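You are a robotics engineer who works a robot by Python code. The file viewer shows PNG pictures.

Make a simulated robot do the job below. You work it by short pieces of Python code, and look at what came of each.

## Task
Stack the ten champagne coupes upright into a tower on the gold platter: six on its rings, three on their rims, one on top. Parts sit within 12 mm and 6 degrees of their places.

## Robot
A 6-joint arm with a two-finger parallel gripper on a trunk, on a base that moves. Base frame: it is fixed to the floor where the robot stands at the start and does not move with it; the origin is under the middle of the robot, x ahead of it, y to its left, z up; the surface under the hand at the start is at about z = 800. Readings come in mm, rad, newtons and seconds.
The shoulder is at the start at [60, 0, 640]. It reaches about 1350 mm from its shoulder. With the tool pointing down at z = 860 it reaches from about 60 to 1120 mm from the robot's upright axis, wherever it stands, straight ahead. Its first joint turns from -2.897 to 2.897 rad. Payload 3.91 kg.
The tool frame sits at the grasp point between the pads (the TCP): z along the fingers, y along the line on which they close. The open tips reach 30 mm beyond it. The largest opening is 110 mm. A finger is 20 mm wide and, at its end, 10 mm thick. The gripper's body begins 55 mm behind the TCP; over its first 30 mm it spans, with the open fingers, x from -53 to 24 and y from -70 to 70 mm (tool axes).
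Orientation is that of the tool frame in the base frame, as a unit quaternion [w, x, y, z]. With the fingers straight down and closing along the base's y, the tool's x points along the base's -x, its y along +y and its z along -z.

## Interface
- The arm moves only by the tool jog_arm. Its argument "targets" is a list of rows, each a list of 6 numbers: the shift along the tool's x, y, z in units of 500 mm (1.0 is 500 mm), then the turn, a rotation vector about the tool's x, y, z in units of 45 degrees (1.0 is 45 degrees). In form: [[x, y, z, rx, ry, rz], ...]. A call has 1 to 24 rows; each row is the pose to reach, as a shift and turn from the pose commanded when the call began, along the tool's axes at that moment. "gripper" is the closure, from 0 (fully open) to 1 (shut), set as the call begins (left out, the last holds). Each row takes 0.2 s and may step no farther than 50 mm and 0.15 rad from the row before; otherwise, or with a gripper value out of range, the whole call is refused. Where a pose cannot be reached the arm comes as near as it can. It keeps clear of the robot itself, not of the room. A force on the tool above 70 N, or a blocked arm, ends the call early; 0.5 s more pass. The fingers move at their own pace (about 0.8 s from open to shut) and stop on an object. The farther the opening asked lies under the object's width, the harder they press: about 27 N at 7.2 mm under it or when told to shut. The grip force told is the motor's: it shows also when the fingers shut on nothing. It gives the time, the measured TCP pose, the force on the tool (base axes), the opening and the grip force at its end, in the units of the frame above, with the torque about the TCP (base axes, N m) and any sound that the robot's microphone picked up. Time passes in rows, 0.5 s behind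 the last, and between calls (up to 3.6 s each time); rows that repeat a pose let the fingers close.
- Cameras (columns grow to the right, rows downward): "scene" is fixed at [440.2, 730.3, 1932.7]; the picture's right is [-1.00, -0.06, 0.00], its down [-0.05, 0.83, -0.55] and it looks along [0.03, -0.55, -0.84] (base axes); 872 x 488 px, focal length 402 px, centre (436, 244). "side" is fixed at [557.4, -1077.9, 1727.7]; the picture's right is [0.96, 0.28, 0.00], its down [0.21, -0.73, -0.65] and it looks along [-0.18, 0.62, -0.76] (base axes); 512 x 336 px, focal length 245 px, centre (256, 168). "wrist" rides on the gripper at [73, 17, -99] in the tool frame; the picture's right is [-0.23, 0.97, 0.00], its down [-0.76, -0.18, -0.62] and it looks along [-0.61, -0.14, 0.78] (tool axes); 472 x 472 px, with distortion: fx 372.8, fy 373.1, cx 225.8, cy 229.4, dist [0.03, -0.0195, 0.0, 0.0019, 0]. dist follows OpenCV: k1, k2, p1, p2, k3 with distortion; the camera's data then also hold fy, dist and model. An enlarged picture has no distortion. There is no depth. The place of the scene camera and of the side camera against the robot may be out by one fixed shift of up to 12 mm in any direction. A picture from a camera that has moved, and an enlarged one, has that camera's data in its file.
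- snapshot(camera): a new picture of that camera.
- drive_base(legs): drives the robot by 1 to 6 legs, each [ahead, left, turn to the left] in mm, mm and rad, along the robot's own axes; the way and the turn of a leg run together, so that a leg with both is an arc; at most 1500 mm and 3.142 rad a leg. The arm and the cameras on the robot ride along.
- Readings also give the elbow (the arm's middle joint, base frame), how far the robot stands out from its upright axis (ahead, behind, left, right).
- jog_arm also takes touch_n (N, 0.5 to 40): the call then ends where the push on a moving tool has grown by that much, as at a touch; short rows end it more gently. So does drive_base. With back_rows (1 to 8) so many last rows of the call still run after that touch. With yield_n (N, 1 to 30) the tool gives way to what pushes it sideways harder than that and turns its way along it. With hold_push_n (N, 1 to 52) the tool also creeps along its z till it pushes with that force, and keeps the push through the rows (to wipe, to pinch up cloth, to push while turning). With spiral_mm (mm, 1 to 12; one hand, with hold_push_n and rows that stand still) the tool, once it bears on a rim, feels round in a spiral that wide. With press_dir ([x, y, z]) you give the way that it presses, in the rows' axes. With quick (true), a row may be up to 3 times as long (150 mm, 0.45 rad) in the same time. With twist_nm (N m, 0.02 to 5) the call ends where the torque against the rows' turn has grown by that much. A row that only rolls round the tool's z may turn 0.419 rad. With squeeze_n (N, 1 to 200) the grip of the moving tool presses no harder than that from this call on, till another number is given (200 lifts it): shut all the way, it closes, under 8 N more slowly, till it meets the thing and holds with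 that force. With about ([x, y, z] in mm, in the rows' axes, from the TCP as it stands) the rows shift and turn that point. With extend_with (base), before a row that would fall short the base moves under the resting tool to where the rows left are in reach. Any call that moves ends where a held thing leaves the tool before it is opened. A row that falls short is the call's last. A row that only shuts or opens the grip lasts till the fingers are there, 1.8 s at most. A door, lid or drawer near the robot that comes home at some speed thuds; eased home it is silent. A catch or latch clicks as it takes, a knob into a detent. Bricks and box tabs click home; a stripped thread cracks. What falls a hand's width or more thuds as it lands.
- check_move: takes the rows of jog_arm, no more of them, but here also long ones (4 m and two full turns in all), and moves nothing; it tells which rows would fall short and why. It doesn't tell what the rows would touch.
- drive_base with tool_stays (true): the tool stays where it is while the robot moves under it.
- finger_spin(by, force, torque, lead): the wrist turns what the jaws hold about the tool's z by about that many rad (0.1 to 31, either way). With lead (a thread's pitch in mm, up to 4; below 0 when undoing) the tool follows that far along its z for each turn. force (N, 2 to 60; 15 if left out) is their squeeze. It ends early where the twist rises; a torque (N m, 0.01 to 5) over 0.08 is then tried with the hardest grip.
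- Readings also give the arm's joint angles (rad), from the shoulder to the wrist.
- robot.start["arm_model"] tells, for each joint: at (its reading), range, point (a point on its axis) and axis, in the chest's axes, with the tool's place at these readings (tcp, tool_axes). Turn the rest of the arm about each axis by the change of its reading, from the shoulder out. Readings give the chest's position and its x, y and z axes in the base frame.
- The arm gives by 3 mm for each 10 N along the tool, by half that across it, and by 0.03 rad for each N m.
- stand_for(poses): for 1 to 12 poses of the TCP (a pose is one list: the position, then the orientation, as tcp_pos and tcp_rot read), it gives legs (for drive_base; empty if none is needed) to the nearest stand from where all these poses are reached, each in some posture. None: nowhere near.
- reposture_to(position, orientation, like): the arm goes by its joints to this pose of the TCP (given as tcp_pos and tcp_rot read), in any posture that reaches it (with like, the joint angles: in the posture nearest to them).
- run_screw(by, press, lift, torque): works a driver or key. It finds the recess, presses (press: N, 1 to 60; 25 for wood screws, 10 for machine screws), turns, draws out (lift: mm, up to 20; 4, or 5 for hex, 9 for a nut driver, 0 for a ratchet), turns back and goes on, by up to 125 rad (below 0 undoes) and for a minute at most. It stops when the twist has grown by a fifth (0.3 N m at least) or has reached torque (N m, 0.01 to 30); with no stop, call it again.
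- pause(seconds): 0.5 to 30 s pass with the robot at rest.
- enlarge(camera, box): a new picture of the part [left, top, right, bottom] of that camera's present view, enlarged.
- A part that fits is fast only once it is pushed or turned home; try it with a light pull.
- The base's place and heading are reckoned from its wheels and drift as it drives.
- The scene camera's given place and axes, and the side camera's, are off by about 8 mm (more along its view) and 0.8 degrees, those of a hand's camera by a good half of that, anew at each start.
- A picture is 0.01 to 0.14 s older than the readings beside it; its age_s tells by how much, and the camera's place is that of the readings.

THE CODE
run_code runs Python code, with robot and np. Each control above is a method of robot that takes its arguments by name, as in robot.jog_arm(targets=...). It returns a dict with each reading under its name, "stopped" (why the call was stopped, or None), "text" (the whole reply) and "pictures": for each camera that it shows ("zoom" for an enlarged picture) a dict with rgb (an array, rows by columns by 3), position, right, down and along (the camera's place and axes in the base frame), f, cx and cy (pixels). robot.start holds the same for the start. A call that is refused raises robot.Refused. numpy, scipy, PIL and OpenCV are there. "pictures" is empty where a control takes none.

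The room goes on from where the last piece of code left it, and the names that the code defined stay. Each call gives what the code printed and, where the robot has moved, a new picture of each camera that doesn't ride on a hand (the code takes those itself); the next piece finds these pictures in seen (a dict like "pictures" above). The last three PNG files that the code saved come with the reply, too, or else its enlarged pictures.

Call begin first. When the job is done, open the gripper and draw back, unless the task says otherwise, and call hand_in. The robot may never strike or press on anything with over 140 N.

Request:
begin()

```text
The code runs in /workdir/runs/start0.
time: 0.0
tcp_pos: [626.2, -62.1, 1079.5]
tcp_rot: [0.0, 0.0, 1.0, 0.0]
wrist_force: [-0.4, 0.2, 0.6]
ft_torque: [-0.01, 0.0, 0.01]
opening: 110.2
gripper_force: 0.0
joint angles: [0.108, -0.042, 0.0, 1.6, 0.0, 1.581, -0.108]
elbow: [80.9, -1.3, 1235.2]
robot x, y, heading: [-0.0, 3.2, 0.002]
stands out: [740.0, 305.0, 305.0, 305.0]
chest position: [60.9, -0.0, 638.7]
chest axes: [[1.0, 0.0, -0.0028], [0.0, 1.0, 0.0002], [0.0028, -0.0002, 1.0]]
at 0 s; pictures: scene, side
```

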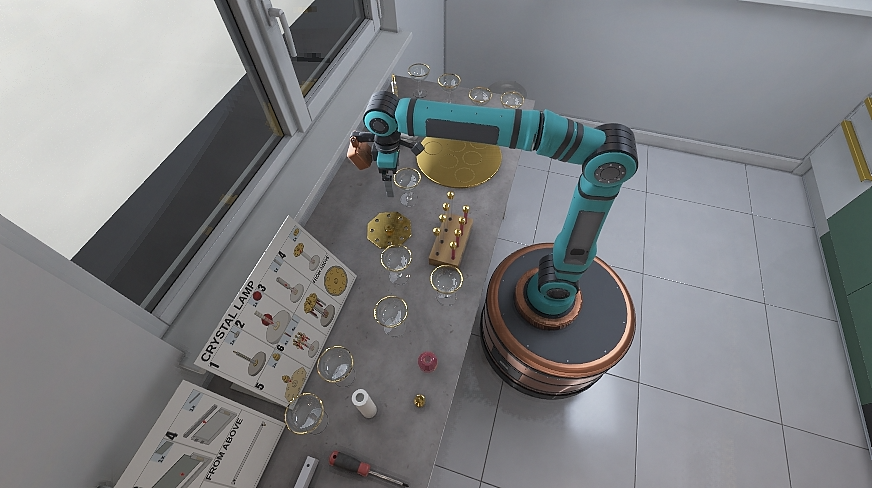

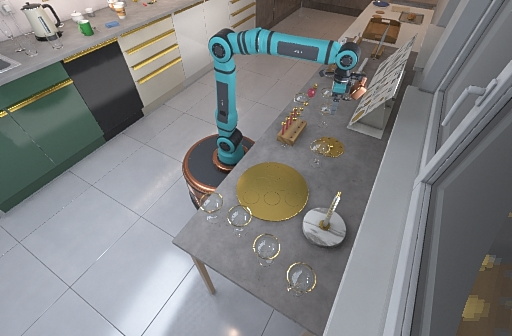

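```python
import numpy as np, json
from PIL import Image
st=robot.start
for k,v in st.items():
    if k not in('pictures','text'): print(k,v)
for k,v in st['pictures'].items():
    print(k,{a:b for a,b in v.items() if a!='rgb'})
r=robot.snapshot(camera='wrist')
w=r['pictures']['wrist']
print({a:b for a,b in w.items() if a!='rgb'})
Image.fromarray(w['rgb']).save('w.png')
r=robot.enlarge(camera='side',box=[170,130,370,310]); Image.fromarray(r['pictures']['zoom']['rgb']).save('z1.png')
print({a:b for a,b in r['pictures']['zoom'].items() if a!='rgb'}, r['pictures']['zoom']['rgb'].shape)
r=robot.enlarge(camera='scene',box=[260,150,520,450]); Image.fromarray(r['pictures']['zoom']['rgb']).save('z2.png')
```

```text
stopped None
time 0.0
tcp_pos [626.2, -62.1, 1079.5]
tcp_rot [0.0, 0.0, 1.0, 0.0]
wrist_force [-0.4, 0.2, 0.6]
ft_torque [-0.01, 0.0, 0.01]
opening 110.2
gripper_force 0.0
joint angles [0.108, -0.042, 0.0, 1.6, 0.0, 1.581, -0.108]
elbow [80.9, -1.3, 1235.2]
robot x, y, heading [-0.0, 3.2, 0.002]
stands out [740.0, 305.0, 305.0, 305.0]
chest position [60.9, -0.0, 638.7]
chest axes [[1.0, 0.0, -0.0028], [0.0, 1.0, 0.0002], [0.0028, -0.0002, 1.0]]
arm_model {'at': [0.10838, -0.04206, 0.0, 1.60029, 0.00017, 1.58144, -0.10838], 'range': [[-2.86234, 2.86234], [-1.46608, 2.05949], [0.0, 0.0], [0.03491, 2.56563], [-2.86234, 2.86234], [-2.00713, 2.00713], [-3.00197, 3.00197]], 'point': [[-1.4, 0.1, -149.3], [-1.8, 0.1, 0.7], [-9.7, 1.0, 178.4], [17.6, -2.0, 595.0], [191.0, -20.9, 643.9], [560.9, -61.2, 649.6], [561.2, -61.2, 579.6]], 'axis': [[0.0028, -0.0002, -1.0], [0.1083, 0.9941, 0.0001], [0.0, 0.0, 0.0], [0.1083, 0.9941, 0.0001], [0.994, -0.1082, 0.0154], [0.1083, 0.9941, 0.0004], [0.0047, -0.0002, -1.0]], 'slides': [False, False, False, False, False, False, False], 'tcp':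 [561.8, -61.2, 444.6], 'tool_axes': [[-1.0, 0.0001, -0.0047], [0.0001, 1.0, -0.0002], [0.0047, -0.0002, -1.0]]}
scene {'position': array([ 440.2,  730.3, 1932.7]), 'right': array([-0.9982, -0.0605,  0.    ]), 'down': array([-0.0506,  0.8349, -0.5481]), 'along': array([ 0.0332, -0.5471, -0.8364]), 'f': 401.7, 'cx': 436.0, 'cy': 244.0, 'age_s': 0.037}
wrist {'position': array([ 554.6,  -45.5, 1178. ]), 'right': array([ 2.266e-01,  9.740e-01, -4.000e-04]), 'down': array([ 0.7623, -0.177 ,  0.6226]), 'along': array([ 0.6064, -0.1413, -0.7826]), 'f': 372.8, 'cx': 225.8, 'cy': 229.4, 'fy': 373.1, 'dist': array([ 0.03  , -0.0195,  0.    ,  0.0019,  0.    ]), 'model': 'radial', 'age_s': 0.04}
side {'position': array([  557.4, -1077.9,  1727.7]), 'right': array([0.9593, 0.2823, 0.    ]), 'down': array([ 0.2144, -0.7285, -0.6506]), 'along': array([-0.1837,  0.6242, -0.7594]), 'f': 245.4, 'cx': 256.0, 'cy': 168.0, 'age_s': 0.046}
{'position': array([ 554.6,  -45.5, 1178. ]), 'right': array([ 2.266e-01,  9.740e-01, -4.000e-04]), 'down': array([ 0.7623, -0.177 ,  0.6226]), 'along': array([ 0.6064, -0.1413, -0.7826]), 'f': 372.8, 'cx': 225.8, 'cy': 229.4, 'fy': 373.1, 'dist': array([ 0.03  , -0.0195,  0.    ,  0.0019,  0.    ]), 'model': 'radial', 'age_s': 0.04}
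{'position': array([  557.4, -1077.9,  1727.7]), 'right': array([0.9593, 0.2823, 0.    ]), 'down': array([ 0.2144, -0.7285, -0.6506]), 'along': array([-0.1837,  0.6242, -0.7594]), 'f': 458.2, 'cx': 229.9, 'cy': 70.9, 'age_s': 0.046} (336, 512, 3)
at 0 s; pictures: w.png, z1.png, z2.png
```

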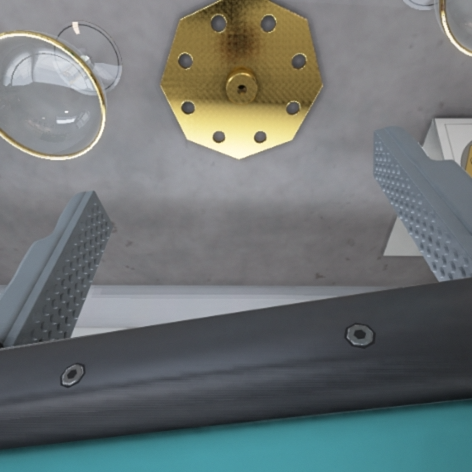

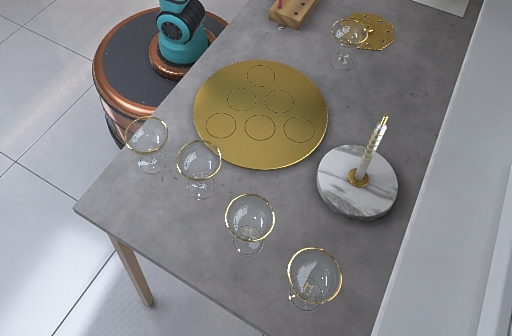

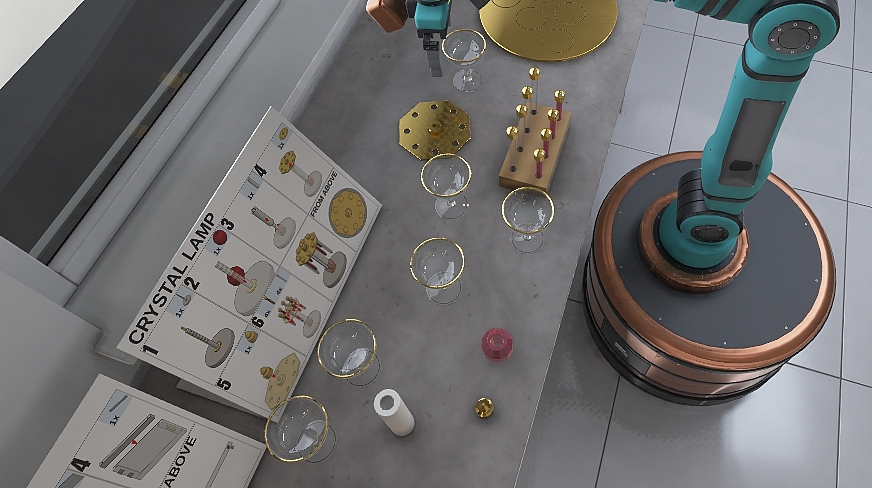

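```python
import pickle, cv2
Z={}
def zoom(cam,box,name):
    r=robot.enlarge(camera=cam,box=box); p=r['pictures']['zoom']; Z[name]=p
    Image.fromarray(p['rgb']).save(name+'.png'); print(name,p['rgb'].shape,p['f'],p['cx'],p['cy'])
    return p
zoom('side',[228,155,318,225],'a1')
zoom('side',[190,185,330,300],'a2')
zoom('scene',[380,50,540,200],'a3')
```

```text
a1 (336, 512, 3) 1178.2 174.4 62.4
a2 (336, 512, 3) 717.1 244.3 -49.7
a3 (488, 872, 3) 1306.8 357.9 631.1
at 0 s; pictures: a1.png, a2.png, a3.png
```

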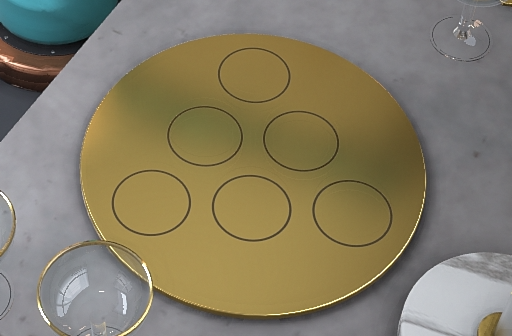

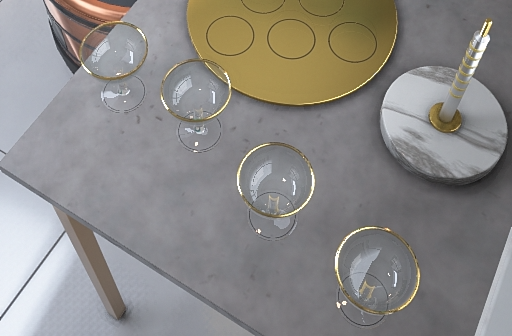

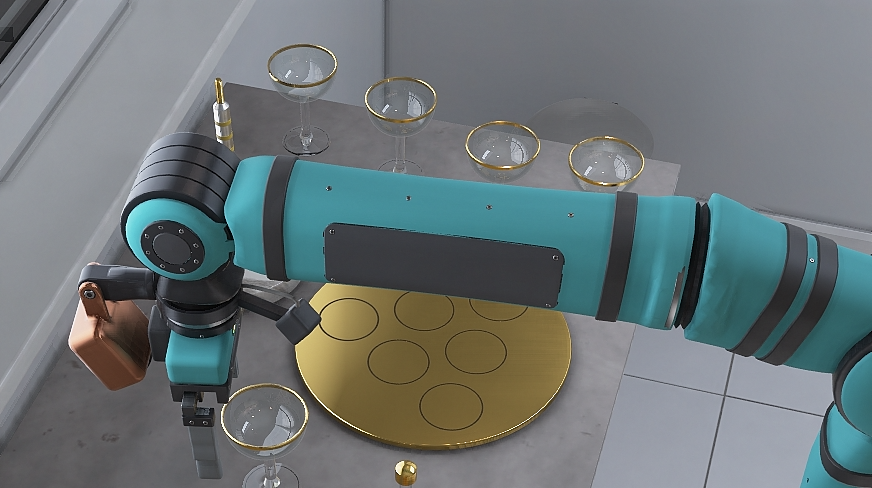

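```python
zoom('scene',[360,235,480,340],'b1')
zoom('scene',[270,335,390,440],'b2')
zoom('side',[270,70,380,175],'b3')
```

```text
b1 (488, 872, 3) 1866.8 510.4 41.8
b2 (488, 872, 3) 1866.8 928.6 -422.9
b3 (336, 512, 3) 785.4 35.2 313.6
at 0 s; pictures: b1.png, b2.png, b3.png
```

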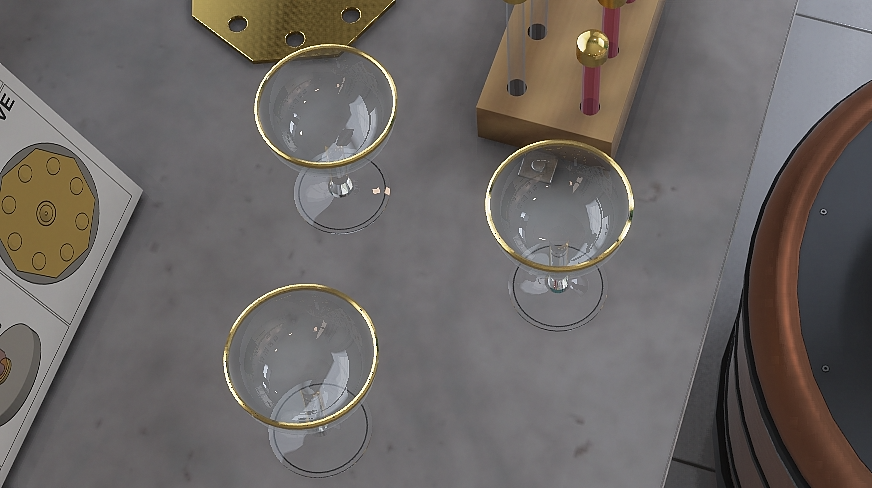

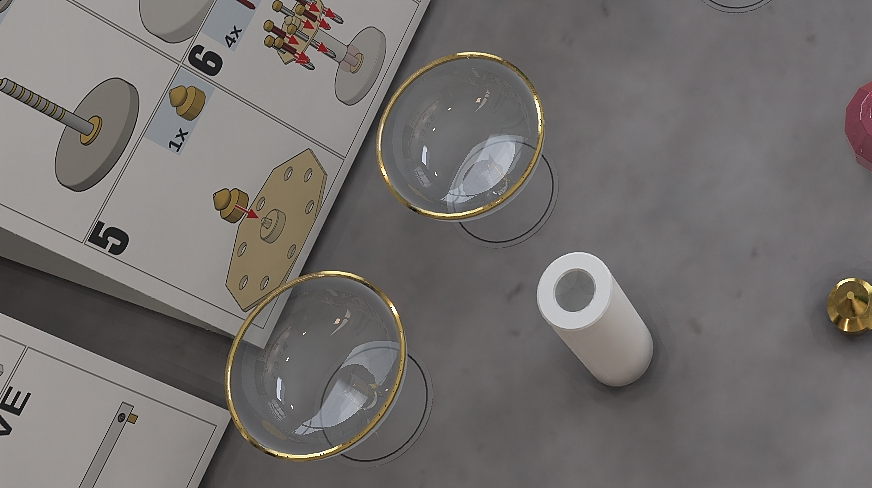

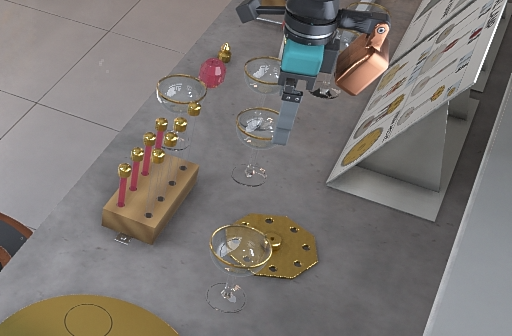

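```python
from scipy.spatial.transform import Rotation as Rot
from scipy.optimize import least_squares
def ray(p,u,v):
    if p.get('dist') is not None and np.any(p['dist']):
        K=np.array([[p['f'],0,p['cx']],[0,p.get('fy',p['f']),p['cy']],[0,0,1]])
        x,y=cv2.undistortPoints(np.array([[[u,v]]],float),K,np.array(p['dist']))[0,0]
    else:
        x=(u-p['cx'])/p['f']; y=(v-p['cy'])/p.get('fy',p['f'])
    d=np.array(p['along'])+x*np.array(p['right'])+y*np.array(p['down'])
    return np.array(p['position'],float),d/np.linalg.norm(d)
def onz(p,u,v,z):
    o,d=ray(p,u,v); return o+d*(z-o[2])/d[2]
def proj(p,X):
    X=np.atleast_2d(X)-np.array(p['position']); z=X@np.array(p['along']); x=X@np.array(p['right'])/z; y=X@np.array(p['down'])/z
    if p.get('dist') is not None and np.any(p['dist']):
        k1,k2,p1,p2,k3=p['dist']; r2=x*x+y*y; rad=1+k1*r2+k2*r2**2+k3*r2**3
        x,y=x*rad+2*p1*x*y+p2*(r2+2*x*x), y*rad+p1*(r2+2*y*y)+2*p2*x*y
    return np.stack([p['cx']+p['f']*x,p['cy']+p.get('fy',p['f'])*y],-1)
def tri(*obs):
    A=np.zeros((3,3));b=np.zeros(3);rs=[]
    for p,u,v in obs:
        o,d=ray(p,u,v);M=np.eye(3)-np.outer(d,d);A+=M;b+=M@o;rs.append((o,M))
    X=np.linalg.solve(A,b); return X.round(1),[round(float(np.linalg.norm(M@(X-o))),1) for o,M in rs]
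np.set_printoptions(suppress=True,precision=2,linewidth=160)
a1,a2,a3,b1,b2,b3=[Z[k] for k in('a1','a2','a3','b1','b2','b3')]
print('rings')
for s,c in [((254,75),(451,407)),((205,135),(476,352)),((301,141),(398,362)),((251.5,208),(424,308)),((352,213),(348,319))]:
    print(tri((a1,*s),(a3,*c)))
print('far coupes rim')
for s,c in [((114,50),(606,163)),((196,90),(503,147)),((276,180),(401,99)),((377,270),(302,66))]:
    print(tri((a2,*s),(a3,*c)))
print('foot',tri((a2,362,298),(a3,306,140)))
print('c5',tri((b3,240,249),(a3,265,417)),tri((b3,226,297),(a3,270,482)))
print('c6',tri((b3,262,124),(b1,325,106)),tri((b3,250,174),(b1,342,190)))
print('c7',tri((b3,181,90),(b1,560,205)),tri((b3,180,138),(b1,558,286)))
print('c8',tri((b3,268,72),(b1,301,356)),onz(b1,321,426,800))
print('c9',onz(b2,460,135,925),onz(b2,502,192,800))
print('c10',onz(b2,317,365,925),onz(b2,374,408,800))
print('lamp top',tri((a2,490,20),(a3,218,79)),onz(a2,445,120,825))
print('copper',tri((b3,380,30),(a3,88,291)),tri((b3,356,93),(a3,112,390)))
print('tip',tri((b3,283,143),(a3,208,478)))
```

```text
rings
(array([ 406.9, -317.5,  810.9]), [10.9, 10.9])
(array([ 379.4, -405.9,  812.3]), [11.2, 11.2])
(array([ 471. , -386.3,  811. ]), [10.7, 10.7])
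(array([ 443.5, -476.4,  813.4]), [11.0, 11.0])
(array([ 534.4, -454.9,  811.6]), [10.3, 10.3])
far coupes rim
(array([ 232. , -626.4,  915.9]), [11.2, 11.2])
(array([ 356.6, -652.8,  915.1]), [11.1, 11.1])
(array([ 485.7, -740.5,  917.2]), [10.9, 10.9])
(array([ 616.3, -806.7,  916.1]), [10.2, 10.2])
foot (array([ 614.4, -806.2,  804.9]), [9.7, 9.7])
c5 (array([ 604.2, -201.4,  909.7]), [9.8, 9.8]) (array([ 604. , -201.4,  803.5]), [8.9, 8.9])
c6 (array([605.2, 117.2, 909.8]), [8.7, 8.7]) (array([604.8, 117.9, 799.6]), [11.0, 11.0])
c7 (array([452.6, 180.9, 910. ]), [9.8, 9.8]) (array([458.3, 184.9, 803.6]), [16.7, 16.7])
c8 (array([599.8, 288.4, 906.5]), [8.5, 8.5]) [588.24 289.81 800.  ]
c9 [710.86 445.78 925.  ] [712.69 442.63 800.  ]
c10 [760.02 565.23 925.  ] [762.32 565.15 800.  ]
lamp top (array([ 681.7, -555.4, 1064.1]), [9.3, 9.3]) [ 691.34 -553.29  825.  ]
copper (array([ 712.5,  -65. , 1200.5]), [5.5, 5.5]) (array([ 710. ,  -53.3, 1099.5]), [8.3, 8.3])
tip (array([635.2, -45.9, 994.2]), [8.1, 8.1])
at 0 s; pictures: none, as the robot has not moved
```

```python
zoom('scene',[330,85,450,205],'h1')
zoom('side',[305,35,385,110],'h2')
zoom('side',[330,10,450,150],'h3')
sc=st['pictures']['scene']; sd=st['pictures']['side']
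print('table edge',onz(sc,535,100,800),onz(sc,428,487,800),onz(sd,173,242,800),onz(sd,310,335,800))
print('board low',onz(sc,357,276,800),onz(sc,303,403,800),onz(sd,347,127,800))
print('board top',tri((sc,289,215),(sd,416,35)))
print('rack pins',tri((b3,124,171),(Z['b1'],592,48)))
```

```text
h1 (488, 872, 3) 1633.5 623.1 646.6
h2 (336, 512, 3) 1099.6 -142.7 595.8
h3 (336, 512, 3) 589.1 -65.6 379.2
table edge [  95.62 -794.26  800.  ] [461.99 690.69 800.  ] [ 126.84 -777.88  800.  ] [ 691.13 -930.84  800.  ]
board low [730.41 127.06 800.  ] [809.76 518.89 800.  ] [751.59 134.79 800.  ]
board top (array([ 849.6,  210.6, 1262.3]), [63.7, 63.7])
rack pins (array([412.8,  14.8, 838.9]), [13.6, 13.6])
at 0 s; pictures: h1.png, h2.png, h3.png
```

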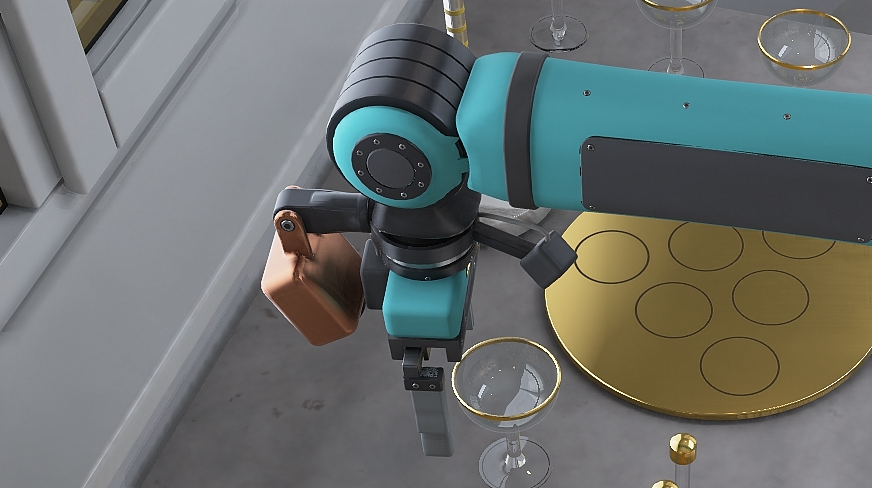

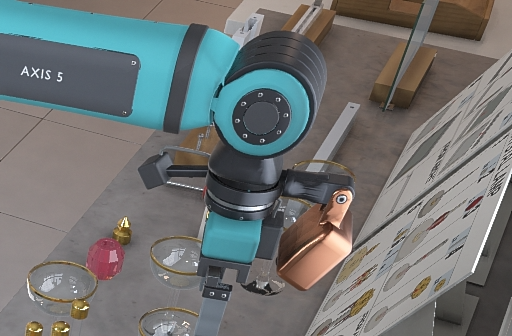

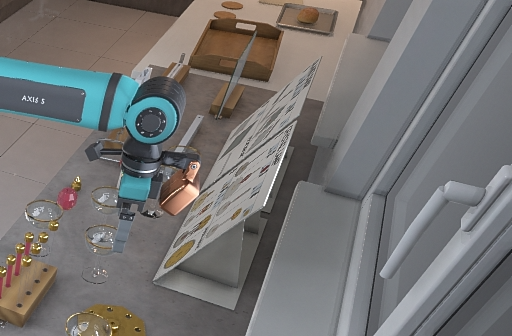

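```python
AM=st['arm_model']; CH=np.array(st['chest position']); CA=np.array(st['chest axes'])
def q2R(q): return Rot.from_quat([q[1],q[2],q[3],q[0]])
def R2q(R): x,y,z,w=R.as_quat(); return [w,x,y,z]
def fk(q):
    R=np.eye(3);t=np.zeros(3);pts=[]
    for i in range(7):
        p=np.array(AM['point'][i]);a=np.array(AM['axis'][i])
        pts.append(R@p+t)
        if np.linalg.norm(a)>0:
            Ri=Rot.from_rotvec(a/np.linalg.norm(a)*(q[i]-AM['at'][i])).as_matrix()
            t=R@(p-Ri@p)+t;R=R@Ri
    tcp=R@np.array(AM['tcp'])+t
    TA=R@np.array(AM['tool_axes']).T
    return CH+CA.T@tcp, CA.T@TA, [CH+CA.T@p for p in pts]
def ik(pos,R,q0):
    idx=[0,1,3,4,5,6]
    def f(x):
        q=np.array(q0,float);q[idx]=x;p,M,_=fk(q)
        return np.r_[(p-pos)/200,(Rot.from_matrix(M)*R.inv()).as_rotvec()]
    s=least_squares(f,np.array(q0,float)[idx]);q=np.array(q0,float);q[idx]=s.x;return q
print(fk(st['joint angles'])[0],fk(st['joint angles'])[2])
R0=q2R([0,0,1,0])
def Rdown(yaw_deg,tilt_deg=0):
    # yaw: direction in which the wrist camera looks (tool -x); tilt>0 : camera looks more steeply down
    return Rot.from_euler('z',yaw_deg,degrees=True)*Rot.from_euler('y',tilt_deg,degrees=True)*R0
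S={'r':st,'cp':np.array(st['tcp_pos'],float),'cR':q2R(st['tcp_rot'])}
LOG=[]
def upd(r):
    S['r']=r; LOG.append({k:v for k,v in r.items() if k!='pictures'}); return r
def cur(): r=S['r']; return np.array(r['tcp_pos'],float),q2R(r['tcp_rot'])
def show(r=None,tag=''):
    r=r or S['r']; R=q2R(r['tcp_rot']); M=R.as_matrix()
    print(tag,'t',r['time'],'pos',r['tcp_pos'],'yaw %.1f'%np.degrees(np.arctan2(-M[1,0],-M[0,0])),'z',M[:,2].round(4).tolist(),'F',r['wrist_force'],'open',r['opening'],'gf',r['gripper_force'],'stop',r['stopped'])
def rows_for(poses,p0,R0_):
    return [list(R0_.inv().apply(p-p0)/500)+list((R0_.inv()*R).as_rotvec()/(np.pi/4)) for p,R in poses]
def path(p0,Ra,p1,Rb,step=35,rstep=0.11,ease=True,dyaw=None):
    d=np.linalg.norm(p1-p0); rv=(Rb*Ra.inv()).as_rotvec()
    if dyaw is not None: rv=np.array([0,0,np.radians(dyaw)])
    a=np.linalg.norm(rv); k=1.5 if ease else 1
    n=max(2 if ease else 1,int(np.ceil(max(d*k/step,a*k/rstep))))
    out=[]
    for i in range(1,n+1):
        s=i/n
        if ease: s=s*s*(3-2*s)
        out.append((p0+(p1-p0)*s,Rot.from_rotvec(rv*s)*Ra))
    return out
def run(poses,**kw):
    r=robot.jog_arm(targets=[[float(x) for x in row] for row in rows_for(poses,S['cp'],S['cR'])],**kw); upd(r)
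    if r['stopped']:
        S['cp'],S['cR']=cur(); print('STOPPED',r['stopped'])
    else: S['cp'],S['cR']=poses[-1]
    return r
def move(p1,Rb=None,step=35,rstep=0.11,ease=True,**kw):
    p1=np.array(p1,float); Rb=S['cR'] if Rb is None else Rb
    p0,Ra=S['cp'],S['cR']
    n=len(path(p0,Ra,p1,Rb,step,rstep,ease)); m=int(np.ceil(n/23))
    subs=path(p0,Ra,p1,Rb,1e9,1e9,False) if m==1 else [(p0+(p1-p0)*(i/m),Rot.from_rotvec((Rb*Ra.inv()).as_rotvec()*(i/m))*Ra) for i in range(1,m+1)]
    for p,R in subs:
        r=run(path(S['cp'],S['cR'],p,R,step,rstep,ease),**kw)
        if r['stopped']: break
    return r
W={}
def wsnap(name,save=True,scale=2):
    r=robot.snapshot(camera='wrist'); p=dict(r['pictures']['wrist']); p['tcp']=cur(); W[name]=p
    if save: Image.fromarray(p['rgb']).resize((472*scale,472*scale),Image.BICUBIC).save(name+'.png')
    return p
r=move([626,-62,1200]); show()
r=move([500,-220,1200],Rdown(-90,10)); show(); print(r['text'])
p=wsnap('w1')
print(fk(r['joint angles'])[0])
```

```text
[ 624.12  -61.13 1081.84] [array([ 59.08,   0.13, 489.4 ]), array([ 59.1 ,   0.1 , 639.41]), array([ 51.71,   0.96, 817.13]), array([  80.2 ,   -2.11, 1233.65]), array([ 253.74,  -20.96, 1282.1 ]), array([ 623.67,  -61.12, 1286.84]), array([ 623.81,  -61.12, 1216.84])]
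 t 2.5 pos [626.5, -61.2, 1200.9] yaw -0.0 z [0.0, 0.0, -1.0] F [-0.5, 0.3, 0.6] open 110.2 gf 0.0 stop None
 t 7.4 pos [501.0, -218.9, 1201.0] yaw -90.1 z [0.0029, 0.1747, -0.9846] F [-0.7, -0.1, -0.1] open 110.2 gf 0.1 stop None
time: 7.4
tcp_pos: [501.0, -218.9, 1201.0]
tcp_rot: [-0.061, 0.705, 0.704, 0.063]
wrist_force: [-0.7, -0.1, -0.1]
ft_torque: [0.0, -0.04, -0.02]
opening: 110.2
gripper_force: 0.1
joint angles: [0.527, -0.105, 0.0, 1.443, 0.161, 1.883, 1.087]
elbow: [47.8, 9.9, 1231.6]
joints allow a turn about the tool's z of: [1.396, -3.665]
robot x, y, heading: [-0.0, 3.2, 0.002]
stands out: [571.0, 305.0, 305.0, 346.0]
chest position: [60.5, -0.4, 638.7]
chest axes: [[1.0, 0.0, -0.0022], [0.0, 1.0, 0.0007], [0.0022, -0.0007, 1.0]]
[ 497.3  -218.63 1203.12]
at 7 s; pictures: scene, side, w1.png
```

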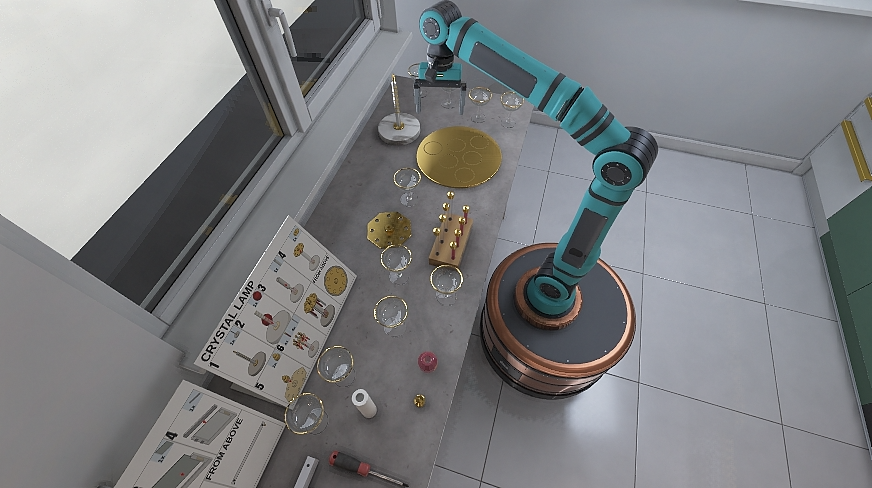

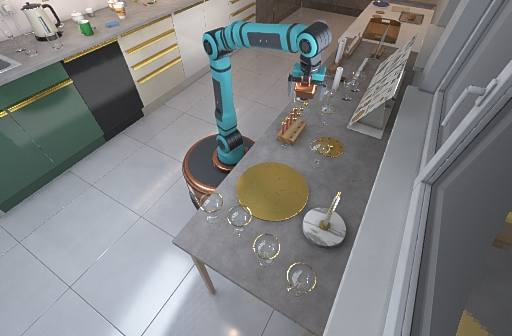

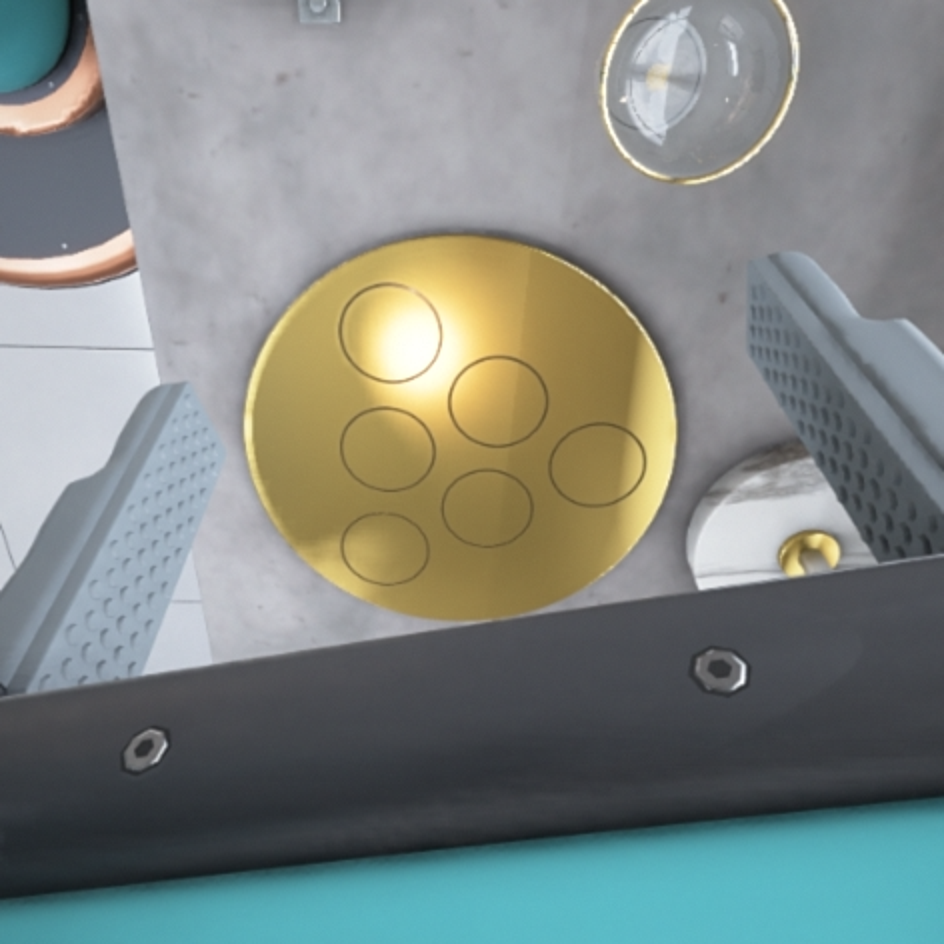

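```python
PC=np.array([440,-410,808.])
def viewpose(T,yaw,z,ang=27,tilt=0):
    R=Rdown(yaw,tilt); camoff=R.apply([73,17,-99]); h=z+camoff[2]-T[2]
    az=np.radians(yaw-13); d=h*np.tan(np.radians(ang-tilt))
    c=np.array([T[0]-d*np.cos(az),T[1]-d*np.sin(az)])
    return np.array([c[0]-camoff[0],c[1]-camoff[1],z]),R
def wzoom(name,T,rad,save=False):
    p=W[name]; th=np.linspace(0,2*np.pi,24); uv=proj(p,np.array(T)+rad*np.c_[np.cos(th),np.sin(th),0*th])
    c=(uv.min(0)+uv.max(0))/2; h=(uv.max(0)-uv.min(0)).max()/2
    box=[int(max(0,c[0]-h)),int(max(0,c[1]-h)),int(min(472,c[0]+h)),int(min(472,c[1]+h))]
    z=dict(robot.enlarge(camera='wrist',box=box)['pictures']['zoom']); z['tcp']=p['tcp']
    return z
def mosaic(ims,name,cols=3):
    h=max(i.shape[0] for i in ims);w=max(i.shape[1] for i in ims);rows=-(-len(ims)//cols)
    M=np.zeros((rows*h,cols*w,3),np.uint8)
    for k,i in enumerate(ims): M[k//cols*h:k//cols*h+i.shape[0],k%cols*w:k%cols*w+i.shape[1]]=i
    Image.fromarray(M).save(name+'.png')
CAL=[]
for i,(yaw,z) in enumerate([(-90,1140),(-135,1140),(-180,1150),(-90,1200),(-30,1140),(30,1140),(90,1140)]):
    p,R=viewpose(PC,yaw,z)
    q=ik(p,R,S['r']['joint angles']); print(p,q)
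    r=move(p,R); show()
    if r['stopped']: break
    wsnap('cal%d'%i,False); CAL.append(wzoom('cal%d'%i,PC,135))
mosaic([c['rgb'] for c in CAL],'m',4)
print({a:b for a,b in CAL[0].items() if a!='rgb'},{a:b for a,b in W['cal0'].items() if a!='rgb'})
```

```text
[ 472.4  -269.02 1140.  ] [ 0.58 -0.15  0.    1.6  -0.    1.69  0.99]
 t 8.8 pos [473.5, -269.2, 1140.9] yaw -90.1 z [0.0014, 0.0042, -1.0] F [0.3, 0.0, -0.5] open 110.2 gf 0.0 stop None
[ 562.6  -333.22 1140.  ] [ 0.58  0.03  0.    1.41 -0.    1.7   1.77]
 t 12.1 pos [562.7, -332.0, 1140.0] yaw -134.8 z [-0.0045, 0.0003, -1.0] F [0.4, 0.0, -0.4] open 110.2 gf 0.0 stop None
[ 585.94 -443.55 1150.  ] [ 0.7   0.19  0.    1.2  -0.    1.75  2.44]
 t 14.8 pos [587.7, -442.2, 1151.8] yaw 179.9 z [-0.002, 0.0, -1.0] F [0.0, 0.6, 0.8] open 110.2 gf 0.1 stop None
[ 479.28 -239.24 1200.  ] [ 0.52 -0.14  0.    1.48 -0.    1.81  1.05]
 t 19.6 pos [480.0, -237.5, 1202.9] yaw -90.0 z [0.0014, -0.0014, -1.0] F [-0.8, 0.8, -0.8] open 110.2 gf 0.1 stop None
[ 334.11 -311.45 1140.  ] [ 0.85 -0.28  0.    1.71 -0.    1.71 -0.32]
 t 23.0 pos [334.7, -309.0, 1142.4] yaw -30.3 z [-0.0004, 0.0063, -1.0] F [-0.1, 0.3, -0.1] open 110.2 gf 0.1 stop None
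[ 301.71 -452.43 1140.  ] [ 1.08 -0.12  0.    1.57 -0.    1.69 -1.6 ]
 t 26.6 pos [302.7, -451.2, 1142.3] yaw 30.1 z [0.0028, 0.0049, -1.0] F [-0.1, 0.0, 0.3] open 110.2 gf 0.0 stop None
[ 407.6  -550.98 1140.  ] [ 1.01  0.12  0.    1.31 -0.    1.71 -2.58]
 t 30.0 pos [407.8, -549.9, 1140.9] yaw 89.8 z [-0.0028, 0.0057, -1.0] F [-0.3, -0.3, -1.0] open 110.2 gf 0.0 stop None
{'position': array([ 490.6, -197.7, 1240.6]), 'right': array([ 0.97, -0.23, -0.  ]), 'down': array([-0.18, -0.76,  0.62]), 'along': array([-0.14, -0.6 , -0.78]), 'f': 816.5, 'cx': 238.0, 'cy': 443.1, 'age_s': 0.041, 'tcp': (array([ 473.5, -269.2, 1140.9]), Rotation.from_matrix(array([[ 0.,  1.,  0.],
                            [ 1., -0.,  0.],
                            [ 0.,  0., -1.]])))} {'position': array([ 490.6, -197.7, 1240.6]), 'right': array([ 0.97, -0.23, -0.  ]), 'down': array([-0.18, -0.76,  0.62]), 'along': array([-0.14, -0.6 , -0.78]), 'f': 372.8, 'cx': 225.8, 'cy': 229.4, 'fy': 373.1, 'dist': array([ 0.03, -0.02,  0.  ,  0.  ,  0.  ]), 'model': 'radial', 'age_s': 0.041, 'tcp': (array([ 473.5, -269.2, 1140.9]), Rotation.from_matrix(array([[ 0.,  1.,  0.],
                            [ 1., -0.,  0.],
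                            [ 0.,  0., -1.]])))}
at 30 s; pictures: scene, side, m.png
```

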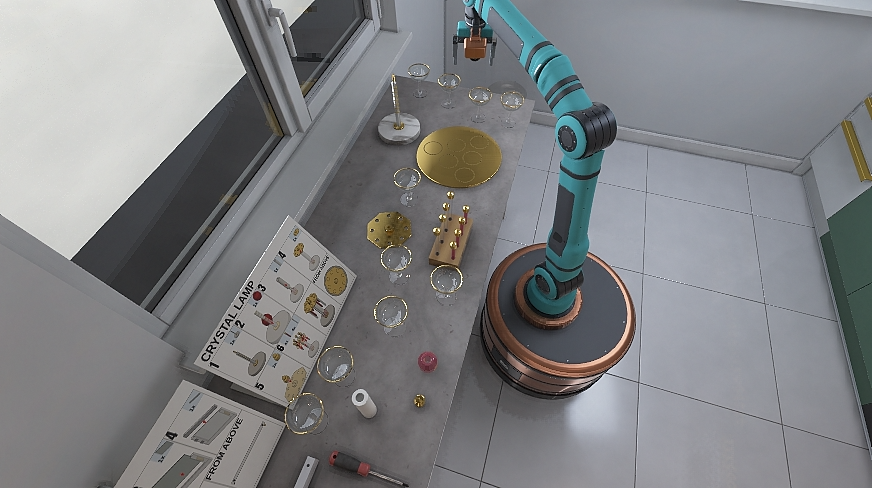

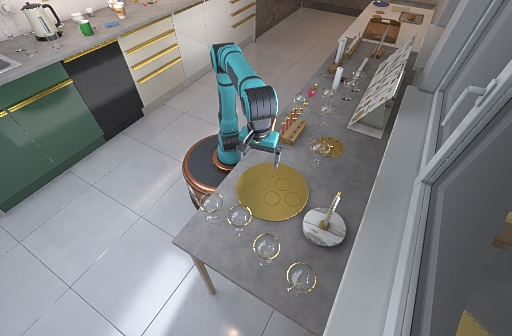

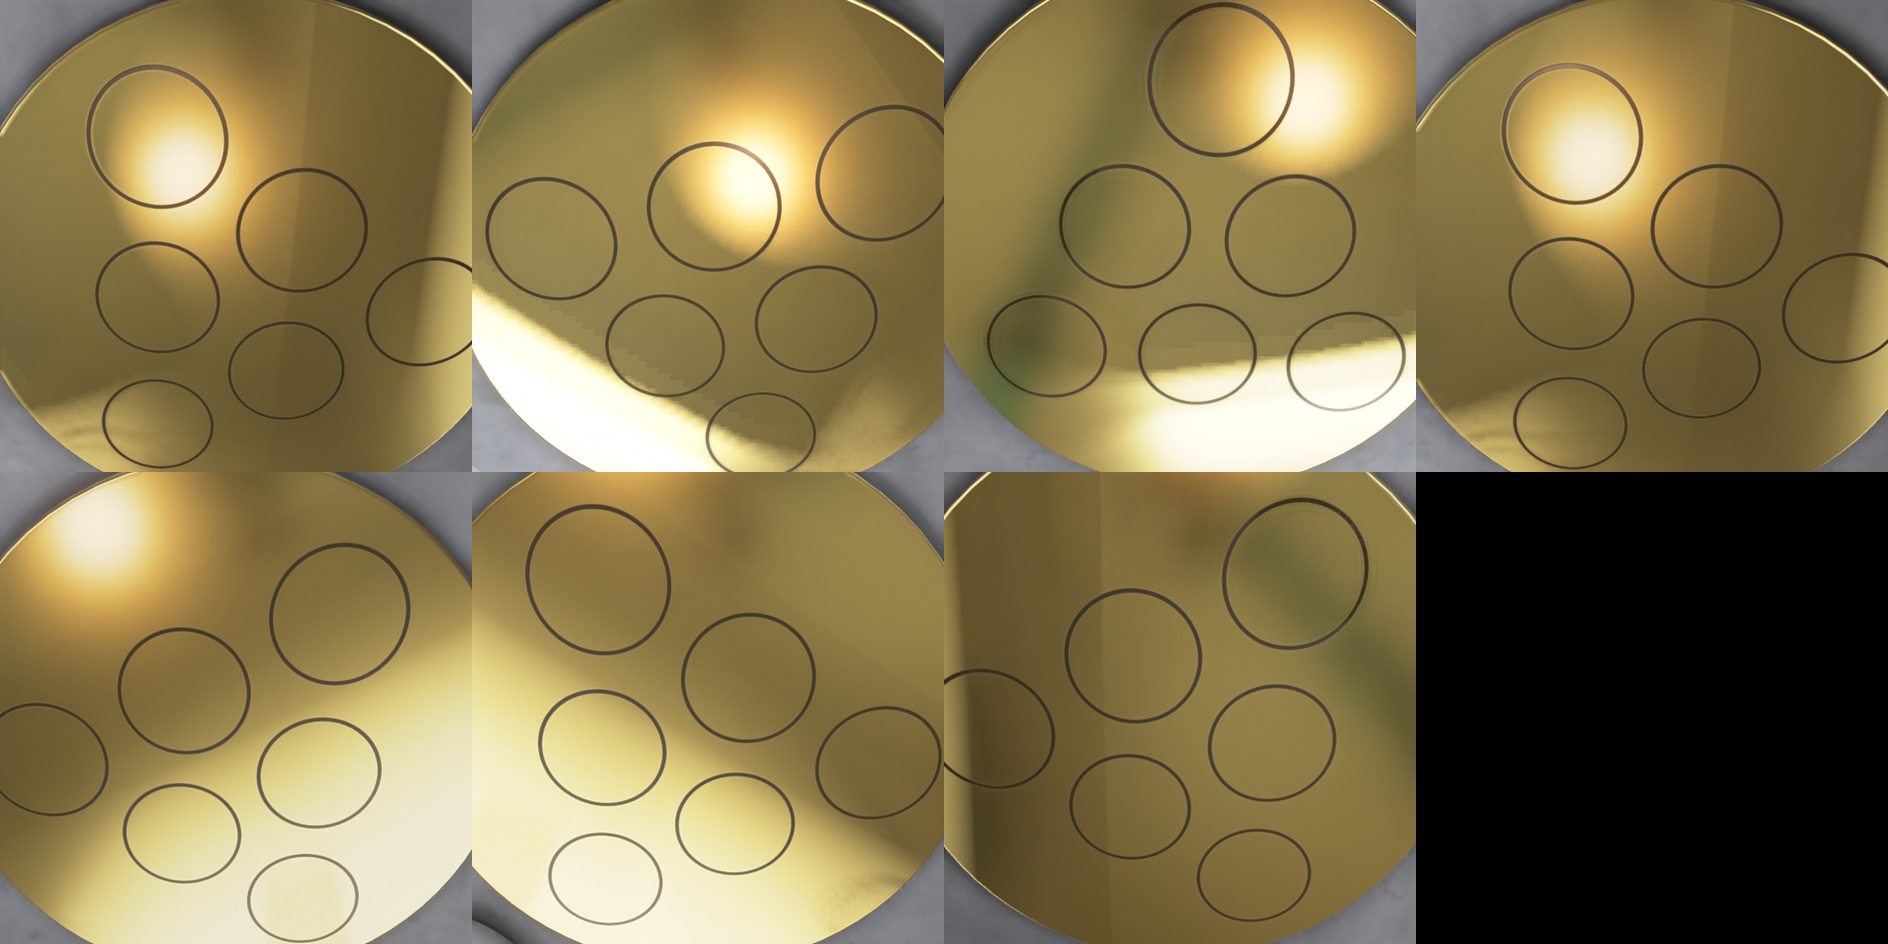

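```python
from scipy.ndimage import map_coordinates, gaussian_filter
def circ(c,r,n=72):
    th=np.linspace(0,2*np.pi,n,endpoint=False); return np.array(c)+r*np.c_[np.cos(th),np.sin(th),0*th]
def ridge_pts(p,F,c,r,win,n=72,shift=(0,0),thr=0):
    uv=proj(p,circ(c,r,n))+shift; t=np.roll(uv,-1,0)-np.roll(uv,1,0); nn=np.c_[t[:,1],-t[:,0]]; nn/=np.linalg.norm(nn,axis=1)[:,None]
    s=np.arange(-win,win+.01,.25); out=[]
    for a,b in zip(uv,nn):
        P=a+s[:,None]*b
        if P.min()<2 or P[:,0].max()>F.shape[1]-3 or P[:,1].max()>F.shape[0]-3: continue
        v=map_coordinates(F,[P[:,1],P[:,0]],order=1); k=v.argmax()
        if v[k]<=thr or k in(0,len(s)-1): continue
        lo=k;hi=k
        while lo>0 and v[lo-1]>v[k]*.4: lo-=1
        while hi<len(s)-1 and v[hi+1]>v[k]*.4: hi+=1
        w=v[lo:hi+1]-v[k]*.4; out.append((P[lo:hi+1]*w[:,None]).sum(0)/w.sum())
    return np.array(out).reshape(-1,2)
def darkF(rgb):
    g=np.log(rgb.astype(float).mean(2)+10); return gaussian_filter(g,4)-gaussian_filter(g,1)
def pattern(cx,cy,z,ang,s):
    # 0..2 corners, 3..5 mids (3 between 0,1 ; 4 between 1,2 ; 5 between 2,0)
    a=ang+np.arange(3)*2*np.pi/3; C=np.c_[cx+2*s/np.sqrt(3)*np.cos(a),cy+2*s/np.sqrt(3)*np.sin(a),np.full(3,z)]
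    return np.r_[C,(C+np.roll(C,-1,0))/2]
def bestshift(p,F,Cs,r,rng=40):
    uv=np.concatenate([proj(p,circ(c,r,36)) for c in Cs]); best=(-9,0,0)
    for dx in range(-rng,rng+1,2):
        for dy in range(-rng,rng+1,2):
            v=map_coordinates(F,[uv[:,1]+dy,uv[:,0]+dx],order=1).mean()
            if v>best[0]: best=(v,dx,dy)
    return best
# first guess from view 0
for u,v in [(157,136),(302,230),(157,297),(428,311),(286,370),(158,424)]: print(onz(CAL[0],u,v,808))
print(np.linalg.norm(onz(CAL[0],237,232,808)-onz(CAL[0],367,228,808)))
G=np.array([onz(CAL[0],u,v,808) for u,v in [(157,136),(158,424),(428,311)]]); c0=G.mean(0); ang0=np.arctan2(*(G[0]-c0)[1::-1]); s0=np.linalg.norm(G[0]-G[1])/2
print(c0,np.degrees(ang0),s0)
RP=[]
for p in CAL:
    F=darkF(p['rgb']); Cs=pattern(c0[0],c0[1],808,ang0,s0); Fs=gaussian_filter(np.maximum(F,0),2)
    b=bestshift(p,Fs,Cs,36); pts=[]
    for c in Cs:
        P=ridge_pts(p,F,c,36,10,shift=b[1:],thr=0.05); pts.append(P)
    RP.append(pts); print(b,[len(x) for x in pts])
```

```text
[ 417.81 -322.27  808.  ]
[ 481.98 -390.33  808.  ]
[ 390.91 -412.06  808.  ]
[ 546.16 -457.89  808.  ]
[ 455.34 -479.85  808.  ]
[ 364.53 -502.41  808.  ]
72.67128094687857
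[ 442.83 -427.52  808.  ] 103.37351738004303 93.92740016358796
(np.float64(0.12744932813099435), 0, 2) [72, 58, 50, 72, 72, 72]
(np.float64(0.11022984932046954), -4, 8) [72, 50, 53, 72, 72, 72]
(np.float64(0.1061416266900462), -4, 12) [72, 64, 58, 72, 72, 72]
(np.float64(0.12342325337811098), -2, 4) [72, 56, 49, 72, 72, 72]
(np.float64(0.13251480308992483), 8, 2) [72, 50, 56, 72, 72, 72]
(np.float64(0.11400008888475995), 16, 12) [59, 72, 72, 72, 72, 72]
(np.float64(0.07627122991857148), 10, 20) [72, 63, 48, 72, 72, 72]
at 30 s; pictures: none, as the robot has not moved
```

```python
def camM(p): return np.array([p['right'],p['down'],p['along']],float).T
# nominal mount from the data
Ms=[];Ts=[]
for p in CAL:
    tp,tR=p['tcp']; Ms.append(tR.as_matrix().T@camM(p)); Ts.append(tR.inv().apply(np.array(p['position'])-tp))
print(np.mean(Ts,0),np.std(Ts,0),np.std(Ms,0).max())
MT=np.mean(Ts,0); MR=Rot.from_matrix(np.mean(Ms,0))
def corr(p,x,e=None):
    M=Rot.from_matrix(camM(p)); tR=M*MR.inv(); tp=np.array(p['position'])-tR.apply(MT)
    if e is not None: tp=tp+e[:3]; tR=Rot.from_rotvec(e[3:])*tR
    q=dict(p); q['position']=tp+tR.apply(MT+x[:3]); M=(tR*Rot.from_rotvec(x[3:6])*MR).as_matrix()
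    q['right'],q['down'],q['along']=M.T; return q
def back(p,uv,z):
    if p.get('dist') is not None and np.any(p['dist']):
        K=np.array([[p['f'],0,p['cx']],[0,p.get('fy',p['f']),p['cy']],[0,0,1]]); xy=cv2.undistortPoints(uv.reshape(-1,1,2).astype(float),K,np.array(p['dist']))[:,0]
    else: xy=np.c_[(uv[:,0]-p['cx'])/p['f'],(uv[:,1]-p['cy'])/p.get('fy',p['f'])]
    d=np.array(p['along'])+xy[:,:1]*np.array(p['right'])+xy[:,1:]*np.array(p['down']); o=np.array(p['position'])
    return o+d*((z-o[2])/d[:,2])[:,None]
def res(v,ret=False):
    x=v[:6]; Cs=pattern(*v[6:11]); r=v[11]; E=v[12:].reshape(-1,6); out=[]
    for p,pts,e in zip(CAL,RP,E):
        q=corr(p,x,e)
        for c,P in zip(Cs,pts):
            out.append((np.linalg.norm(back(q,P,c[2])-c,axis=1)-r)/0.3)
    out=np.concatenate(out)
    if ret: return out*.3
    return np.r_[out,x[:3]/4,x[3:]/0.008,(E[:,:3]/0.6).ravel(),(E[:,3:]/0.003).ravel()]
v0=np.r_[np.zeros(6),c0[0],c0[1],808,ang0,s0,36,np.zeros(6*len(CAL))]
sol=least_squares(res,v0,loss='soft_l1',x_scale='jac'); v=sol.x
cov=np.linalg.inv(sol.jac.T@sol.jac); sdv=np.sqrt(np.diag(cov))
np.set_printoptions(precision=4)
print(v[:12],sdv[:12],sep='\n'); print(np.median(abs(res(v,True)))); print(v[12:].reshape(-1,6))
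XC=v[:6].copy(); RING=pattern(*v[6:11]); print(RING)
```

```text
[ 73.03  17.31 -99.43] [0.84 1.35 0.57] 0.0019254229817693752
[   3.055    -2.1213    0.0098   -0.0017    0.0047   -0.0003  441.3672 -422.1276  811.0868    1.8049   92.4328   35.6022]
[2.8223 1.7537 3.9988 0.0013 0.0013 0.0073 0.3462 0.4067 6.7293 0.0074 1.1494 0.4427]
0.025374082645598154
[[ 0.0952  0.4313  0.4603 -0.0015 -0.0003 -0.0008]
 [-0.3245  0.5003 -0.4339 -0.0013 -0.0011  0.0015]
 [-1.305   0.1636  0.4195 -0.0005  0.0002 -0.    ]
 [ 0.5649 -0.0661 -0.6185 -0.0021 -0.0007  0.0002]
 [ 0.7308  0.0871  0.6753 -0.      0.0015 -0.0012]
 [ 0.0953 -0.7676  0.0645 -0.0021  0.0018 -0.0001]
 [-0.2523 -0.6473 -0.6451 -0.0005 -0.0014  0.0006]]
[[ 416.6132 -318.3056  811.0868]
 [ 363.8317 -495.4762  811.0868]
 [ 543.6567 -452.601   811.0868]
 [ 390.2224 -406.8909  811.0868]
 [ 453.7442 -474.0386  811.0868]
 [ 480.1349 -385.4533  811.0868]]
at 30 s; pictures: none, as the robot has not moved
```

```python
def wsnap(name,save=True,scale=2):
    r=robot.snapshot(camera='wrist'); p=dict(r['pictures']['wrist'])
    if 'tcp_pos' in r and r['tcp_pos'] is not None: upd(r)
    p['tcp']=cur(); W[name]=p
    if save: Image.fromarray(p['rgb']).resize((472*scale,472*scale),Image.BICUBIC).save(name+'.png')
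    return p
PC=np.array([441,-422,811.])
n0=len(CAL)
for i,(yaw,z,tilt) in enumerate([(90,970,0),(0,970,0),(-90,970,0),(-90,1080,25),(-90,1300,0)]):
    p,R=viewpose(PC,yaw,z,ang=27,tilt=tilt)
    q=ik(p,R,S['r']['joint angles']); print(p,q)
    r=move(p,R); show()
    if r['stopped']: break
    robot.pause(seconds=0.5)
    wsnap('calb%d'%i,False); show(); CAL.append(wzoom('calb%d'%i,PC,145))
mosaic([c['rgb'] for c in CAL[n0:]],'m',3)
for p in CAL[n0:]:
    q=corr(p,XC);F=darkF(p['rgb']); Fs=gaussian_filter(np.maximum(F,0),2)
    b=bestshift(q,Fs,RING,35.6,20); pts=[ridge_pts(q,F,c,35.6,8,shift=b[1:],thr=0.05) for c in RING]
    RP.append(pts); print(b,[len(x) for x in pts])
v0=np.r_[v[:12],np.zeros(6*len(CAL))]
sol=least_squares(res,v0,loss='soft_l1',x_scale='jac'); v=sol.x
cov=np.linalg.inv(sol.jac.T@sol.jac); sdv=np.sqrt(np.diag(cov))
print(v[:12],sdv[:12],sep='\n'); print(np.median(abs(res(v,True)))); print(v[12:].reshape(-1,6))
XC=v[:6].copy(); RING=pattern(*v[6:11]); print(RING)
```

```text
[ 428.4285 -477.0883  970.    ] [ 0.912   0.0185  0.      1.7392 -0.      1.3839 -2.4829]
 t 32.0 pos [429.6, -477.0, 970.5] yaw 89.8 z [-0.0028, 0.0057, -1.0] F [0.0, 0.0, -0.3] open 110.2 gf 0.0 stop None
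 t 32.0 pos [429.6, -477.0, 970.5] yaw 89.8 z [-0.0028, 0.0057, -1.0] F [0.0, 0.0, -0.3] open 110.2 gf 0.0 stop None
[ 385.9117 -409.4285  970.    ] [ 0.8972 -0.1148  0.      1.8767 -0.      1.3796 -0.8973]
 t 37.3 pos [386.3, -408.6, 972.5] yaw 0.0 z [-0.008, 0.002, -1.0] F [0.7, 0.0, -0.5] open 110.2 gf 0.1 stop None
 t 37.3 pos [386.3, -408.6, 972.5] yaw 0.0 z [-0.008, 0.002, -1.0] F [0.7, 0.0, -0.5] open 110.2 gf 0.1 stop None
[ 453.5715 -366.9117  970.    ] [ 0.7494 -0.0898  0.      1.8524 -0.      1.379   0.8213]
 t 42.4 pos [452.9, -366.4, 970.7] yaw -89.9 z [-0.0028, 0.0028, -1.0] F [0.0, -0.2, -0.5] open 110.2 gf 0.0 stop None
 t 42.4 pos [452.9, -366.4, 970.7] yaw -89.9 z [-0.0028, 0.0028, -1.0] F [0.0, -0.2, -0.5] open 110.2 gf 0.0 stop None
[ 427.0603 -433.0657 1080.    ] [0.9548 0.0726 0.     1.5124 0.2618 1.9093 0.6591]
 t 44.6 pos [426.7, -431.8, 1080.9] yaw -90.1 z [0.0003, 0.4224, -0.9064] F [0.5, 1.0, 0.2] open 110.2 gf 0.0 stop None
 t 44.6 pos [426.7, -431.8, 1080.9] yaw -90.1 z [0.0003, 0.4224, -0.9064] F [0.5, 1.0, 0.2] open 110.2 gf 0.0 stop None
[ 491.3956 -203.0778 1300.    ] [ 0.4395 -0.0778  0.      1.2168 -0.      2.0025  1.1313]
 t 48.3 pos [490.4, -203.1, 1301.3] yaw -90.2 z [0.0014, -0.0014, -1.0] F [0.1, -0.7, -0.1] open 110.2 gf 0.0 stop None
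 t 48.3 pos [490.4, -203.1, 1301.3] yaw -90.2 z [0.0014, -0.0014, -1.0] F [0.1, -0.7, -0.1] open 110.2 gf 0.0 stop None
(np.float64(0.12154776933429245), 0, 0) [72, 48, 72, 72, 72, 72]
(np.float64(0.13356159797478195), -2, -2) [60, 72, 72, 72, 72, 72]
(np.float64(0.11816369985658191), -2, 0) [41, 72, 65, 72, 72, 72]
(np.float64(0.13445544336948856), -2, 2) [72, 67, 53, 72, 72, 72]
(np.float64(0.13509583946769665), 0, 0) [67, 72, 61, 72, 72, 72]
[   4.4784   -0.4212   -2.2541   -0.0019    0.0044    0.0059  440.9047 -422.1212  810.3945    1.7983   93.056    35.842 ]
[0.5439 0.6518 1.9119 0.001  0.001  0.0034 0.2609 0.257  1.6851 0.0033 0.1808 0.0697]
0.026966956847363832
[[-0.2414  0.2841  0.3681 -0.0013  0.0001 -0.0011]
 [-0.8493  0.4249 -0.5397 -0.0009 -0.001   0.0012]
 [-1.8995  0.2081  0.4066 -0.0003 -0.0001 -0.0003]
 [ 0.4399 -0.0291 -0.3261 -0.0019 -0.0004 -0.    ]
 [ 0.5641  0.0722  0.6003 -0.0001  0.0018 -0.0015]
 [-0.0611 -0.5619  0.0063 -0.0024  0.002  -0.0004]
 [-0.5818 -0.3278 -0.729  -0.0007 -0.0015  0.0004]
 [ 0.0646 -0.5686 -0.1936  0.0009 -0.0007  0.0004]
 [ 0.6245 -0.1549  0.1111  0.0018  0.0002  0.0005]
 [ 0.1856  0.6194  1.0077 -0.0009 -0.0005  0.0003]
 [ 0.2773 -0.0337 -0.3394  0.0013 -0.0002 -0.0003]
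 [ 0.0735  0.0204 -0.0758 -0.0011  0.0003 -0.0001]]
[[ 416.6649 -317.4391  810.3945]
 [ 362.3673 -495.4545  810.3945]
 [ 543.6819 -453.4699  810.3945]
 [ 389.5161 -406.4468  810.3945]
 [ 453.0246 -474.4622  810.3945]
 [ 480.1734 -385.4545  810.3945]]
at 49 s; pictures: scene, side, m.png
```

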